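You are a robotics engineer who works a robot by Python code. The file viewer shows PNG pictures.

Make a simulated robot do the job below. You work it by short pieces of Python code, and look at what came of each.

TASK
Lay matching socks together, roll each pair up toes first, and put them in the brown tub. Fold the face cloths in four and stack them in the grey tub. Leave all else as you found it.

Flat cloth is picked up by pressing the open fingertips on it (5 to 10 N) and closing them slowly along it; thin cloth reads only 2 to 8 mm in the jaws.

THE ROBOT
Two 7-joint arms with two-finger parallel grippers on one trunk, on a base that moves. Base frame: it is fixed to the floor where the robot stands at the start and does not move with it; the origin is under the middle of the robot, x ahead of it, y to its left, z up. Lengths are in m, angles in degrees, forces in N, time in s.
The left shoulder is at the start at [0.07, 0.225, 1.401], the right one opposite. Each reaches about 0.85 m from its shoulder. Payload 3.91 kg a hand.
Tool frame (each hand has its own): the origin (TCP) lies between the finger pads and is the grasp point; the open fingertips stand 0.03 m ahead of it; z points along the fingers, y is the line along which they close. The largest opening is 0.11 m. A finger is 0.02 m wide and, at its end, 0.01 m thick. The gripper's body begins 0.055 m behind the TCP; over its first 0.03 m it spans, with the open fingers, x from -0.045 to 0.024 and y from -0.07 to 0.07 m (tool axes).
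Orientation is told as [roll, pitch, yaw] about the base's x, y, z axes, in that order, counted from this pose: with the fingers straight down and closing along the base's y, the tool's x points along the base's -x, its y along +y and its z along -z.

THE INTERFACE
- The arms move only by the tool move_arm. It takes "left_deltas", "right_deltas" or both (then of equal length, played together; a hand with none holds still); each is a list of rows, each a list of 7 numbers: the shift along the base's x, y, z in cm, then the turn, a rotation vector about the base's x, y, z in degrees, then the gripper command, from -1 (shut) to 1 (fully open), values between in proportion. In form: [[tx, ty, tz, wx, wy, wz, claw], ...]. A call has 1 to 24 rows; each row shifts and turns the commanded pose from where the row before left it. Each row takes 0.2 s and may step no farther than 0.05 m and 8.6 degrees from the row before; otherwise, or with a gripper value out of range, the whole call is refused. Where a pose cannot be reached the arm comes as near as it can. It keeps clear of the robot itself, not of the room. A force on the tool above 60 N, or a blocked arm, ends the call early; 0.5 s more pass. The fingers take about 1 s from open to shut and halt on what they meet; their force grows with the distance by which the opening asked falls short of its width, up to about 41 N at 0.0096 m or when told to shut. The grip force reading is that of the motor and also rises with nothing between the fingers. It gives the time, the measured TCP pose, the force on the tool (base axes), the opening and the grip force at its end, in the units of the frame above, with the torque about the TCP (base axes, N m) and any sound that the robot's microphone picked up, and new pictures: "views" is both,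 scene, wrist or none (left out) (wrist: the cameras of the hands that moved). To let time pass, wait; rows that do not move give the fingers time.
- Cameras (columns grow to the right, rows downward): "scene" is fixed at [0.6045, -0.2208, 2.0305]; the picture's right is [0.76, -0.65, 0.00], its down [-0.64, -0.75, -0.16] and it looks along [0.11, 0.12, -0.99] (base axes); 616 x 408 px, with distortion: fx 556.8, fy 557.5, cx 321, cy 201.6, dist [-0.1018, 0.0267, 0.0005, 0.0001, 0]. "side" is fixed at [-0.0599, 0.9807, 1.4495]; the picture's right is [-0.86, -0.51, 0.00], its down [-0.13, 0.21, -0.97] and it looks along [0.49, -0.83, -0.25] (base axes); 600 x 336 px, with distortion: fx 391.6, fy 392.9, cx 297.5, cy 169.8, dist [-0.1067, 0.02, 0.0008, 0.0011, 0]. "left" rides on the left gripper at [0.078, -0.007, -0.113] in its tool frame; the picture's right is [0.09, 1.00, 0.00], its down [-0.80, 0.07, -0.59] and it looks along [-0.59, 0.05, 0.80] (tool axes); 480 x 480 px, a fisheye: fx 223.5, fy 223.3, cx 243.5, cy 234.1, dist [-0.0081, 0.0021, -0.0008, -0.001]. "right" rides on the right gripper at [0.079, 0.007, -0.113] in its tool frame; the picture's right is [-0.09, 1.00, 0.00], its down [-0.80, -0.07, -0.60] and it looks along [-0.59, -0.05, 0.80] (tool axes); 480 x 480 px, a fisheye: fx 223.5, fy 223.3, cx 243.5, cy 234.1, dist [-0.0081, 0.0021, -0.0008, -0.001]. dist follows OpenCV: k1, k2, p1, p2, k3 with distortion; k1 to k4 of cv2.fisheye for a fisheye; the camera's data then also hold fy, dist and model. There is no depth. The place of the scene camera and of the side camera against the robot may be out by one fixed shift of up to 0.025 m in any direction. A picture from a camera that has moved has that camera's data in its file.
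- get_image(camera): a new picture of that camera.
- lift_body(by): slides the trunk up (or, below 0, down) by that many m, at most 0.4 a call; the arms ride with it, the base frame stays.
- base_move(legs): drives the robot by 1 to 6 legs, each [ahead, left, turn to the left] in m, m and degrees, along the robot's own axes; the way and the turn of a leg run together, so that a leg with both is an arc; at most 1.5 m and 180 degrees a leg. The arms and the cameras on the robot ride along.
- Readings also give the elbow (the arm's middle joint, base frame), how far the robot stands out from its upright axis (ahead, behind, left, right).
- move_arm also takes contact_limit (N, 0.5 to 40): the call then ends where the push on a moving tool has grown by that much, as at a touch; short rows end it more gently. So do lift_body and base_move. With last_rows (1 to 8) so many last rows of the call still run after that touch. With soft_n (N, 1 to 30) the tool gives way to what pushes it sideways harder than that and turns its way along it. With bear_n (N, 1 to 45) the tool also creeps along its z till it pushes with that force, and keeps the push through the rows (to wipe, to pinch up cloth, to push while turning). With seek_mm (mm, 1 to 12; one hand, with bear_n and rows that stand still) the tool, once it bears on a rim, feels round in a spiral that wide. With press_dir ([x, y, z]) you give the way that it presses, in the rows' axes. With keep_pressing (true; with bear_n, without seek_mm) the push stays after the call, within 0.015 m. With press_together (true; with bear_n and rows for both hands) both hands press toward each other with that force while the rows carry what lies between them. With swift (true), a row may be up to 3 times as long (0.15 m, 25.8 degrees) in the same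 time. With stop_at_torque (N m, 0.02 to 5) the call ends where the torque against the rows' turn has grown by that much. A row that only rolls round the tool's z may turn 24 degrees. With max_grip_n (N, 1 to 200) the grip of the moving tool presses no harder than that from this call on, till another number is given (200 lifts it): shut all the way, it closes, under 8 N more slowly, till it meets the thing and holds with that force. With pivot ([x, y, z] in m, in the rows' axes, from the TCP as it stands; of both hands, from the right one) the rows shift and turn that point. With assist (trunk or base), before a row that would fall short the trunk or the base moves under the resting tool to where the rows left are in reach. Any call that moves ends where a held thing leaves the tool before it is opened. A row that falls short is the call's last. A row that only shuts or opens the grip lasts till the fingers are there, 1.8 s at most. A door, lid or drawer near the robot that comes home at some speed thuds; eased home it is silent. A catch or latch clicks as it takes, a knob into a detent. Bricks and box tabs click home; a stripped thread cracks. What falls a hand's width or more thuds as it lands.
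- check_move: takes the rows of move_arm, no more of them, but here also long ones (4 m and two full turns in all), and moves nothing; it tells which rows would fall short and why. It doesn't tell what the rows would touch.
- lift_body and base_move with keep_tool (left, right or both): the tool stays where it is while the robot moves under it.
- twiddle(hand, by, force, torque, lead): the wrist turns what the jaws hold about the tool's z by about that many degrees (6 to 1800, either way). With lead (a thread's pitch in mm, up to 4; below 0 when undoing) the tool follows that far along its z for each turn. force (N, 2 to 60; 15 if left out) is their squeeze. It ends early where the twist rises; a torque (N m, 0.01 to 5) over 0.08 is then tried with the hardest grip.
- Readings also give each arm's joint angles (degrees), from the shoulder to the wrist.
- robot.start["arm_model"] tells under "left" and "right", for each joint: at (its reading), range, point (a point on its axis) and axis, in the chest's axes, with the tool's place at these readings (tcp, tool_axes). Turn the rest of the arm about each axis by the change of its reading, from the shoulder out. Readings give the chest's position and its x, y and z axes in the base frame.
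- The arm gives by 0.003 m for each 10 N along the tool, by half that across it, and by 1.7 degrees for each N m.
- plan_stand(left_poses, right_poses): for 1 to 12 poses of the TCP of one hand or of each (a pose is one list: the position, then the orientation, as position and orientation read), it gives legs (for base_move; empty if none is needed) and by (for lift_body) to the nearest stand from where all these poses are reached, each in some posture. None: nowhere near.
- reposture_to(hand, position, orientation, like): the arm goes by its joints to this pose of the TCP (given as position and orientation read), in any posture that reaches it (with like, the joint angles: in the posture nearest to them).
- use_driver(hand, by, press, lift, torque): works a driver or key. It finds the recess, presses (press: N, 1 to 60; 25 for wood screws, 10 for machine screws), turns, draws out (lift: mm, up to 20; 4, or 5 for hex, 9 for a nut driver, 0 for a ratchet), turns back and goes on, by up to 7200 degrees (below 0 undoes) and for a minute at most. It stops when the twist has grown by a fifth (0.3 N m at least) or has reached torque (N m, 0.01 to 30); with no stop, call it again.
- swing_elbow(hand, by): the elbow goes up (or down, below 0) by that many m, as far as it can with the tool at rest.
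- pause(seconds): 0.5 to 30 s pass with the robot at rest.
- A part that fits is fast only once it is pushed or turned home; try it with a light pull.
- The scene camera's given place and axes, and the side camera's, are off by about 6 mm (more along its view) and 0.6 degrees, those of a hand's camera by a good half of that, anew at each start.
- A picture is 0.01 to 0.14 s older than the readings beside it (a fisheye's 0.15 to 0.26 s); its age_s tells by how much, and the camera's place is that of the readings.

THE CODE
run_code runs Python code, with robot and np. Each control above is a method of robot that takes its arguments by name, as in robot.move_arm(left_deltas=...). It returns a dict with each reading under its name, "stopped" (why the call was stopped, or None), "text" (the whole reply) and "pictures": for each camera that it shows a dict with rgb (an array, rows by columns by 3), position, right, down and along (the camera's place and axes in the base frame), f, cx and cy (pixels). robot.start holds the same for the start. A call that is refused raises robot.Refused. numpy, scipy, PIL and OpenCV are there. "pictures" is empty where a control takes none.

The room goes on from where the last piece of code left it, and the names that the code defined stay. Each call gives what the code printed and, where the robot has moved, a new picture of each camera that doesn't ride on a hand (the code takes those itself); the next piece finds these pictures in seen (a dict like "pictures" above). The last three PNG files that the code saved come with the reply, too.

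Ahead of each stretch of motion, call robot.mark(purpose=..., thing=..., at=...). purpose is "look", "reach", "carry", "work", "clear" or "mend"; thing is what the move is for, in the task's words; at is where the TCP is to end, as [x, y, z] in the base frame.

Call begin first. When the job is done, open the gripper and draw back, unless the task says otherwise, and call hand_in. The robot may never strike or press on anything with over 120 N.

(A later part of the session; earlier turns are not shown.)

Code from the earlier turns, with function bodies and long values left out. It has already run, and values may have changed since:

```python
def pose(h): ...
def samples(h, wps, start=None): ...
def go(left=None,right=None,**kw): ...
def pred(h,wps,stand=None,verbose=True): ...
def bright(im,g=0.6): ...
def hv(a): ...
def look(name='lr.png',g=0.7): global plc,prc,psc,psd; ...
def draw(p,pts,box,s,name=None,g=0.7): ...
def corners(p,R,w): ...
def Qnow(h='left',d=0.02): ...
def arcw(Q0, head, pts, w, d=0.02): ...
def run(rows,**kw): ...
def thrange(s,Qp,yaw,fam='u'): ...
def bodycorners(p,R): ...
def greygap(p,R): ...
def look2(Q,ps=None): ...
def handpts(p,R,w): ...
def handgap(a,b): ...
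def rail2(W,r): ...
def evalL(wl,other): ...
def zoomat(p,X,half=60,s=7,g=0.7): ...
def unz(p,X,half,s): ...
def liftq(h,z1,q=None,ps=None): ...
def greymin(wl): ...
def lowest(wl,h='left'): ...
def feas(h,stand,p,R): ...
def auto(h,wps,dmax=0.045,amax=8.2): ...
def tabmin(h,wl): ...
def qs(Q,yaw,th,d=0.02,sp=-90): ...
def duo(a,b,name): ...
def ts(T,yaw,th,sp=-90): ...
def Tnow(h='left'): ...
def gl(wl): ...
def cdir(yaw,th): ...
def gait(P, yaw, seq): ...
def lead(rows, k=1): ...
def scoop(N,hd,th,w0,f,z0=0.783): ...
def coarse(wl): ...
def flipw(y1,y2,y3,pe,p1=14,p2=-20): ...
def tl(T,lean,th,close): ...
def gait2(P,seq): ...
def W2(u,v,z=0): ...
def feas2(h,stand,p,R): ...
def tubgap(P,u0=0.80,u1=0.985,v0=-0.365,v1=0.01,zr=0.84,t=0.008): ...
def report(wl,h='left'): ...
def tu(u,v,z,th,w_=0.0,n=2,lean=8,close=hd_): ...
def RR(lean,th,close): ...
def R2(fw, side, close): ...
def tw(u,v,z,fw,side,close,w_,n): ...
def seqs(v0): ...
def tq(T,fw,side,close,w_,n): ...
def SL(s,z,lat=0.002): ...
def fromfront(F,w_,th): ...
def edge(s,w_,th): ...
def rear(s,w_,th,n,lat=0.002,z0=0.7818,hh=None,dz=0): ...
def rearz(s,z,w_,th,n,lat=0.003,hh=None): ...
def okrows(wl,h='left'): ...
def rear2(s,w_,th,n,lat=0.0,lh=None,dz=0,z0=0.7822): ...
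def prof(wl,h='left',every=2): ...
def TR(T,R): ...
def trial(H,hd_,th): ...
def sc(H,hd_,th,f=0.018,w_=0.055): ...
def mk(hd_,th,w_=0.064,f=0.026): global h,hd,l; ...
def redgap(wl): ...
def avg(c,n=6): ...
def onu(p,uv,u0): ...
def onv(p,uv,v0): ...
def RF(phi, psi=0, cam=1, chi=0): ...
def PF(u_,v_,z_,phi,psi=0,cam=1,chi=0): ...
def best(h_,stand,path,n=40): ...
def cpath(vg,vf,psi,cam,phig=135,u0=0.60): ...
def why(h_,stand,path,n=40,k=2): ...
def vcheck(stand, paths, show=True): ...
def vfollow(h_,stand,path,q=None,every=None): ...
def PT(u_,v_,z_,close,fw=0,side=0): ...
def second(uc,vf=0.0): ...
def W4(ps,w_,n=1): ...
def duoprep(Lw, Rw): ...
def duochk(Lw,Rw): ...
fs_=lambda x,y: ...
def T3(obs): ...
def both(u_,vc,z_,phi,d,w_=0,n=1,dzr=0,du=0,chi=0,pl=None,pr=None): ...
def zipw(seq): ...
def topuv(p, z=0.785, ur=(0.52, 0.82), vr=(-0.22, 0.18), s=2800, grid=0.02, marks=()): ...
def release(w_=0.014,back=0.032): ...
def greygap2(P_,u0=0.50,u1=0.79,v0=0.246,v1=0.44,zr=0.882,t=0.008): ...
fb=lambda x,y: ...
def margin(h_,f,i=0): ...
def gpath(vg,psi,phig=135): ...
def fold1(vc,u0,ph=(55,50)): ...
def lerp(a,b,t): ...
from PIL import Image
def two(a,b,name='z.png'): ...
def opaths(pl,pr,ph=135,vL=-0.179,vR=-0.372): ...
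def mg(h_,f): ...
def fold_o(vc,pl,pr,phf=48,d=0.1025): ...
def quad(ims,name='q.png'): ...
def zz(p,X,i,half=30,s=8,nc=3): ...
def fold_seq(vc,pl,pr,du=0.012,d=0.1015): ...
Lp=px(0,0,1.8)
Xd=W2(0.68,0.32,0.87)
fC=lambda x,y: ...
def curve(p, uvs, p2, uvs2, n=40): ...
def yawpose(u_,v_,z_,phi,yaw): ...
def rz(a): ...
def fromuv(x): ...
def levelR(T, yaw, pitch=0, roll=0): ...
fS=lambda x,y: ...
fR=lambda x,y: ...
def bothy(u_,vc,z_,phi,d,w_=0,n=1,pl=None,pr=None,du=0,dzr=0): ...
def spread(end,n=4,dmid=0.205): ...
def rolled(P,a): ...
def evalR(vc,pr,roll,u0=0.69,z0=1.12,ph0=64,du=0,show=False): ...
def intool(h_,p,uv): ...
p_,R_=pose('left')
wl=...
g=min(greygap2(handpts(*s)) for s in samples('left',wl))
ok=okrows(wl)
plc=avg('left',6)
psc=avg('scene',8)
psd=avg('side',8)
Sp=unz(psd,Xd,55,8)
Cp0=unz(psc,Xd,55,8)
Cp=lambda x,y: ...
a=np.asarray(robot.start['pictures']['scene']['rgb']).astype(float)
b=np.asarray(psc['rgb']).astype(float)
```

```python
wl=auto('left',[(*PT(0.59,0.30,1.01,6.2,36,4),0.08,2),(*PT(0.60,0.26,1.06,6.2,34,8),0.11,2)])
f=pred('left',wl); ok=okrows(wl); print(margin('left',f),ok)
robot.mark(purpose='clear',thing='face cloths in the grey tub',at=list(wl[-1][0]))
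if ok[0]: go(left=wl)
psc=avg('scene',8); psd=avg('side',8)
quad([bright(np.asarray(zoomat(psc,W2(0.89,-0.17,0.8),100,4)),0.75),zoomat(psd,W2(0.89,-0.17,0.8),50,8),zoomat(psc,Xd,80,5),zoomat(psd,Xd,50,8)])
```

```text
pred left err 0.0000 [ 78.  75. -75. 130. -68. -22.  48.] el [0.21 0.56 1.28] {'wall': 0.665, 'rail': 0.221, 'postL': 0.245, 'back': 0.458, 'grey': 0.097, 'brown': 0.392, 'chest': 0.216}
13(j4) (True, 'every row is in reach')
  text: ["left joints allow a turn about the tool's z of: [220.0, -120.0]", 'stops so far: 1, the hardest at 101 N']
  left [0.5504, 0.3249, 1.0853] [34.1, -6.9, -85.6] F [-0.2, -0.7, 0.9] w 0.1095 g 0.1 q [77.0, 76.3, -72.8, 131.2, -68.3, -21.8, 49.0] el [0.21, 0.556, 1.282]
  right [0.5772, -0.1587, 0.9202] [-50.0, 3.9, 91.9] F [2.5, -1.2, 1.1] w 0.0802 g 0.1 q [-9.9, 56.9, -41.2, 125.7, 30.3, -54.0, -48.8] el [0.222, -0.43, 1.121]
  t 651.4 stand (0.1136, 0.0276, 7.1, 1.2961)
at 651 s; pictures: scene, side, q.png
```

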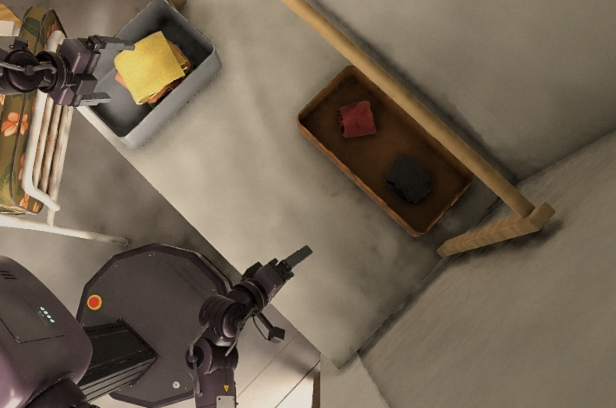

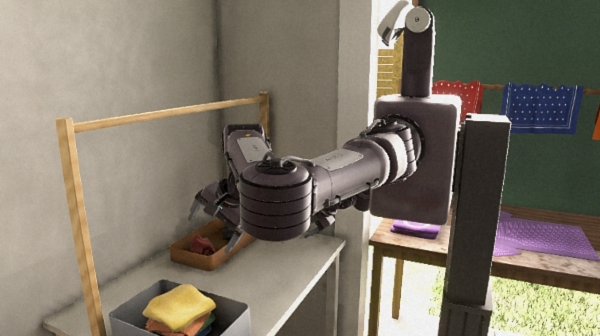

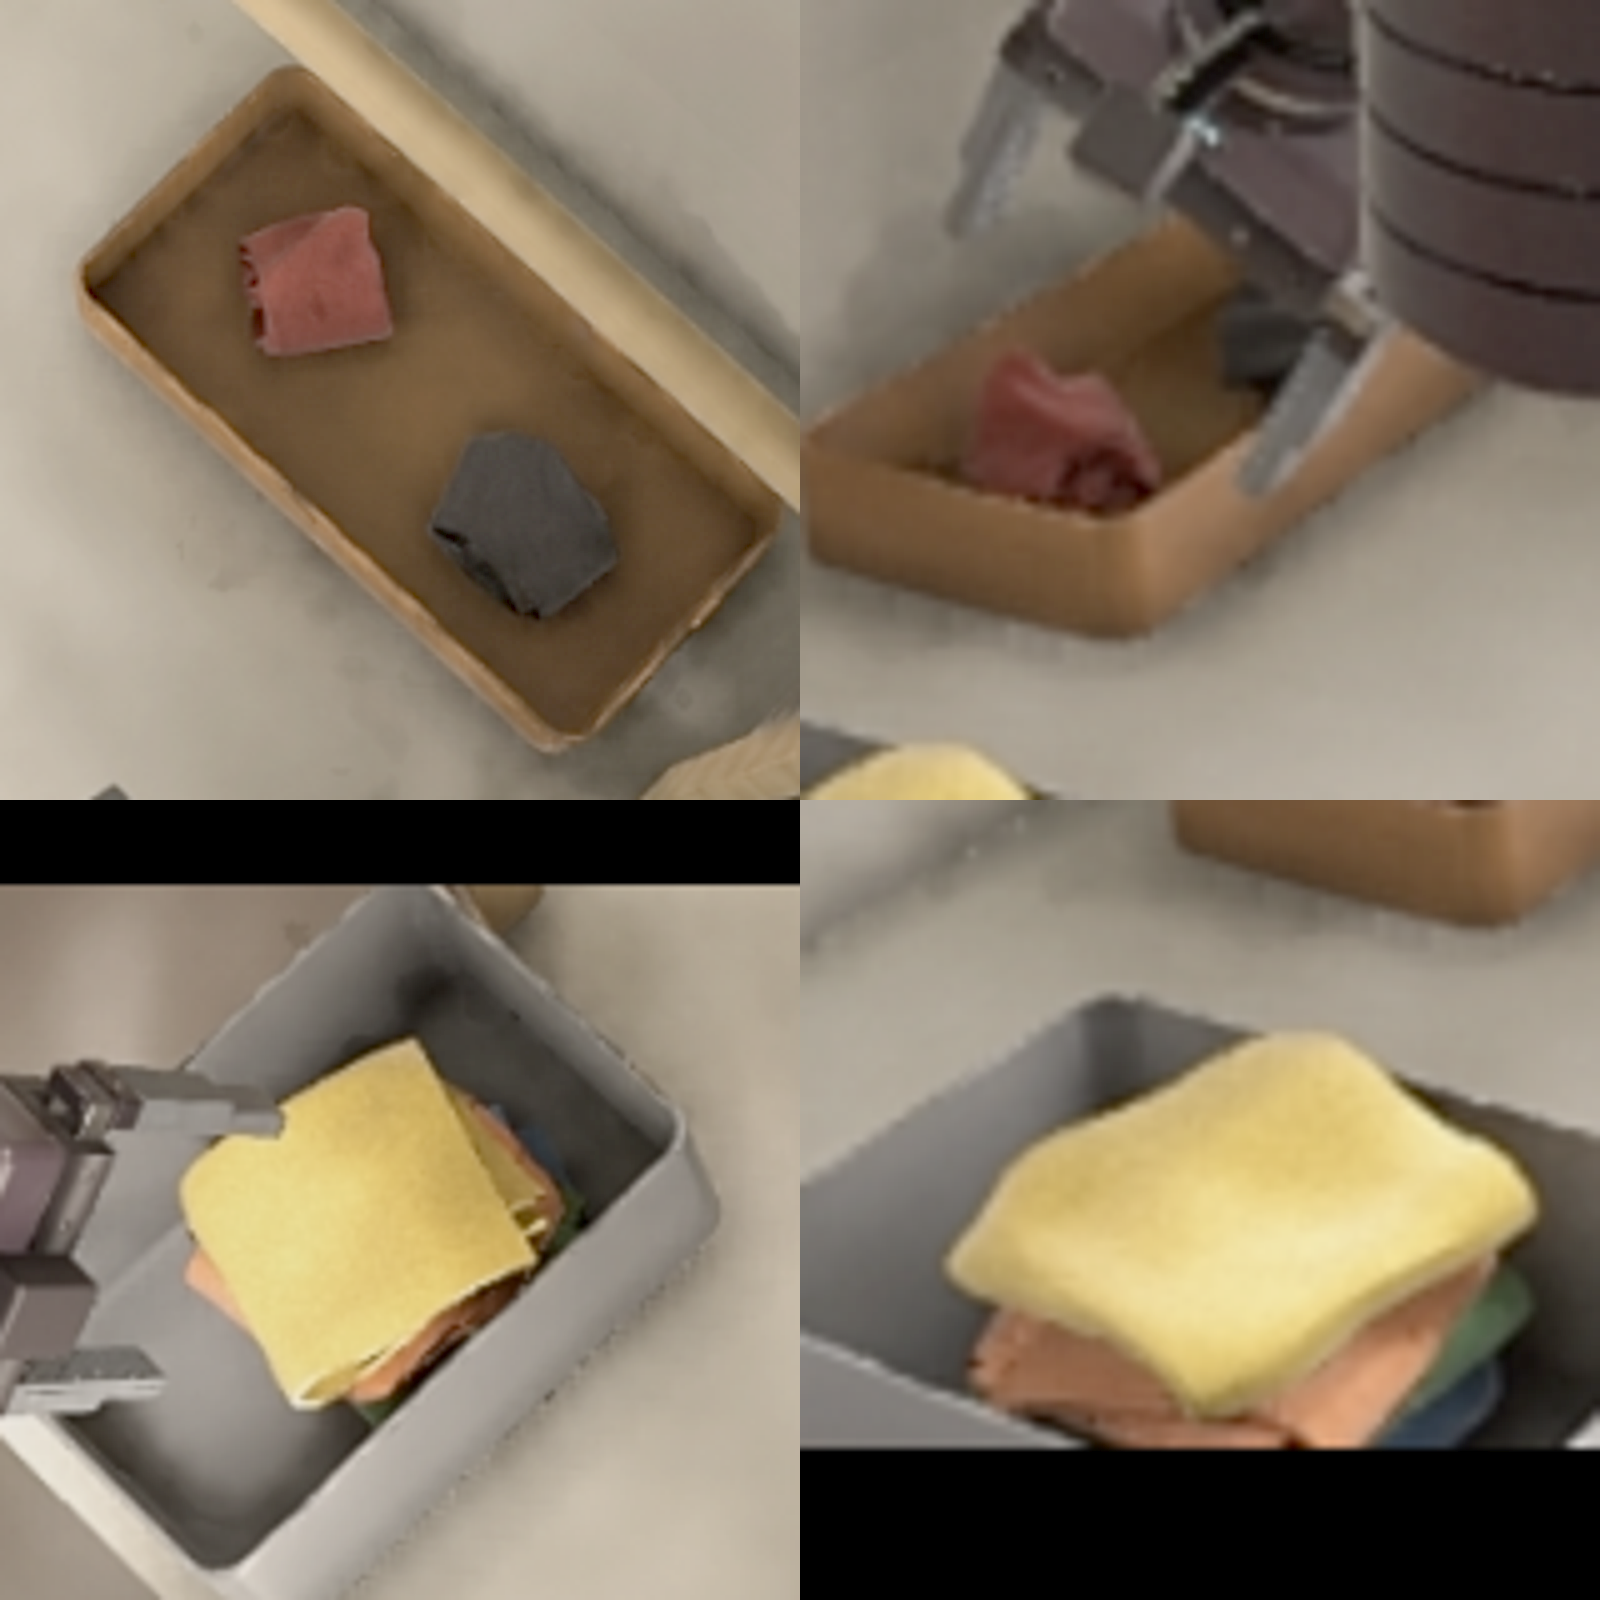

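Request:
hand_in()

```text
Handed in.
```

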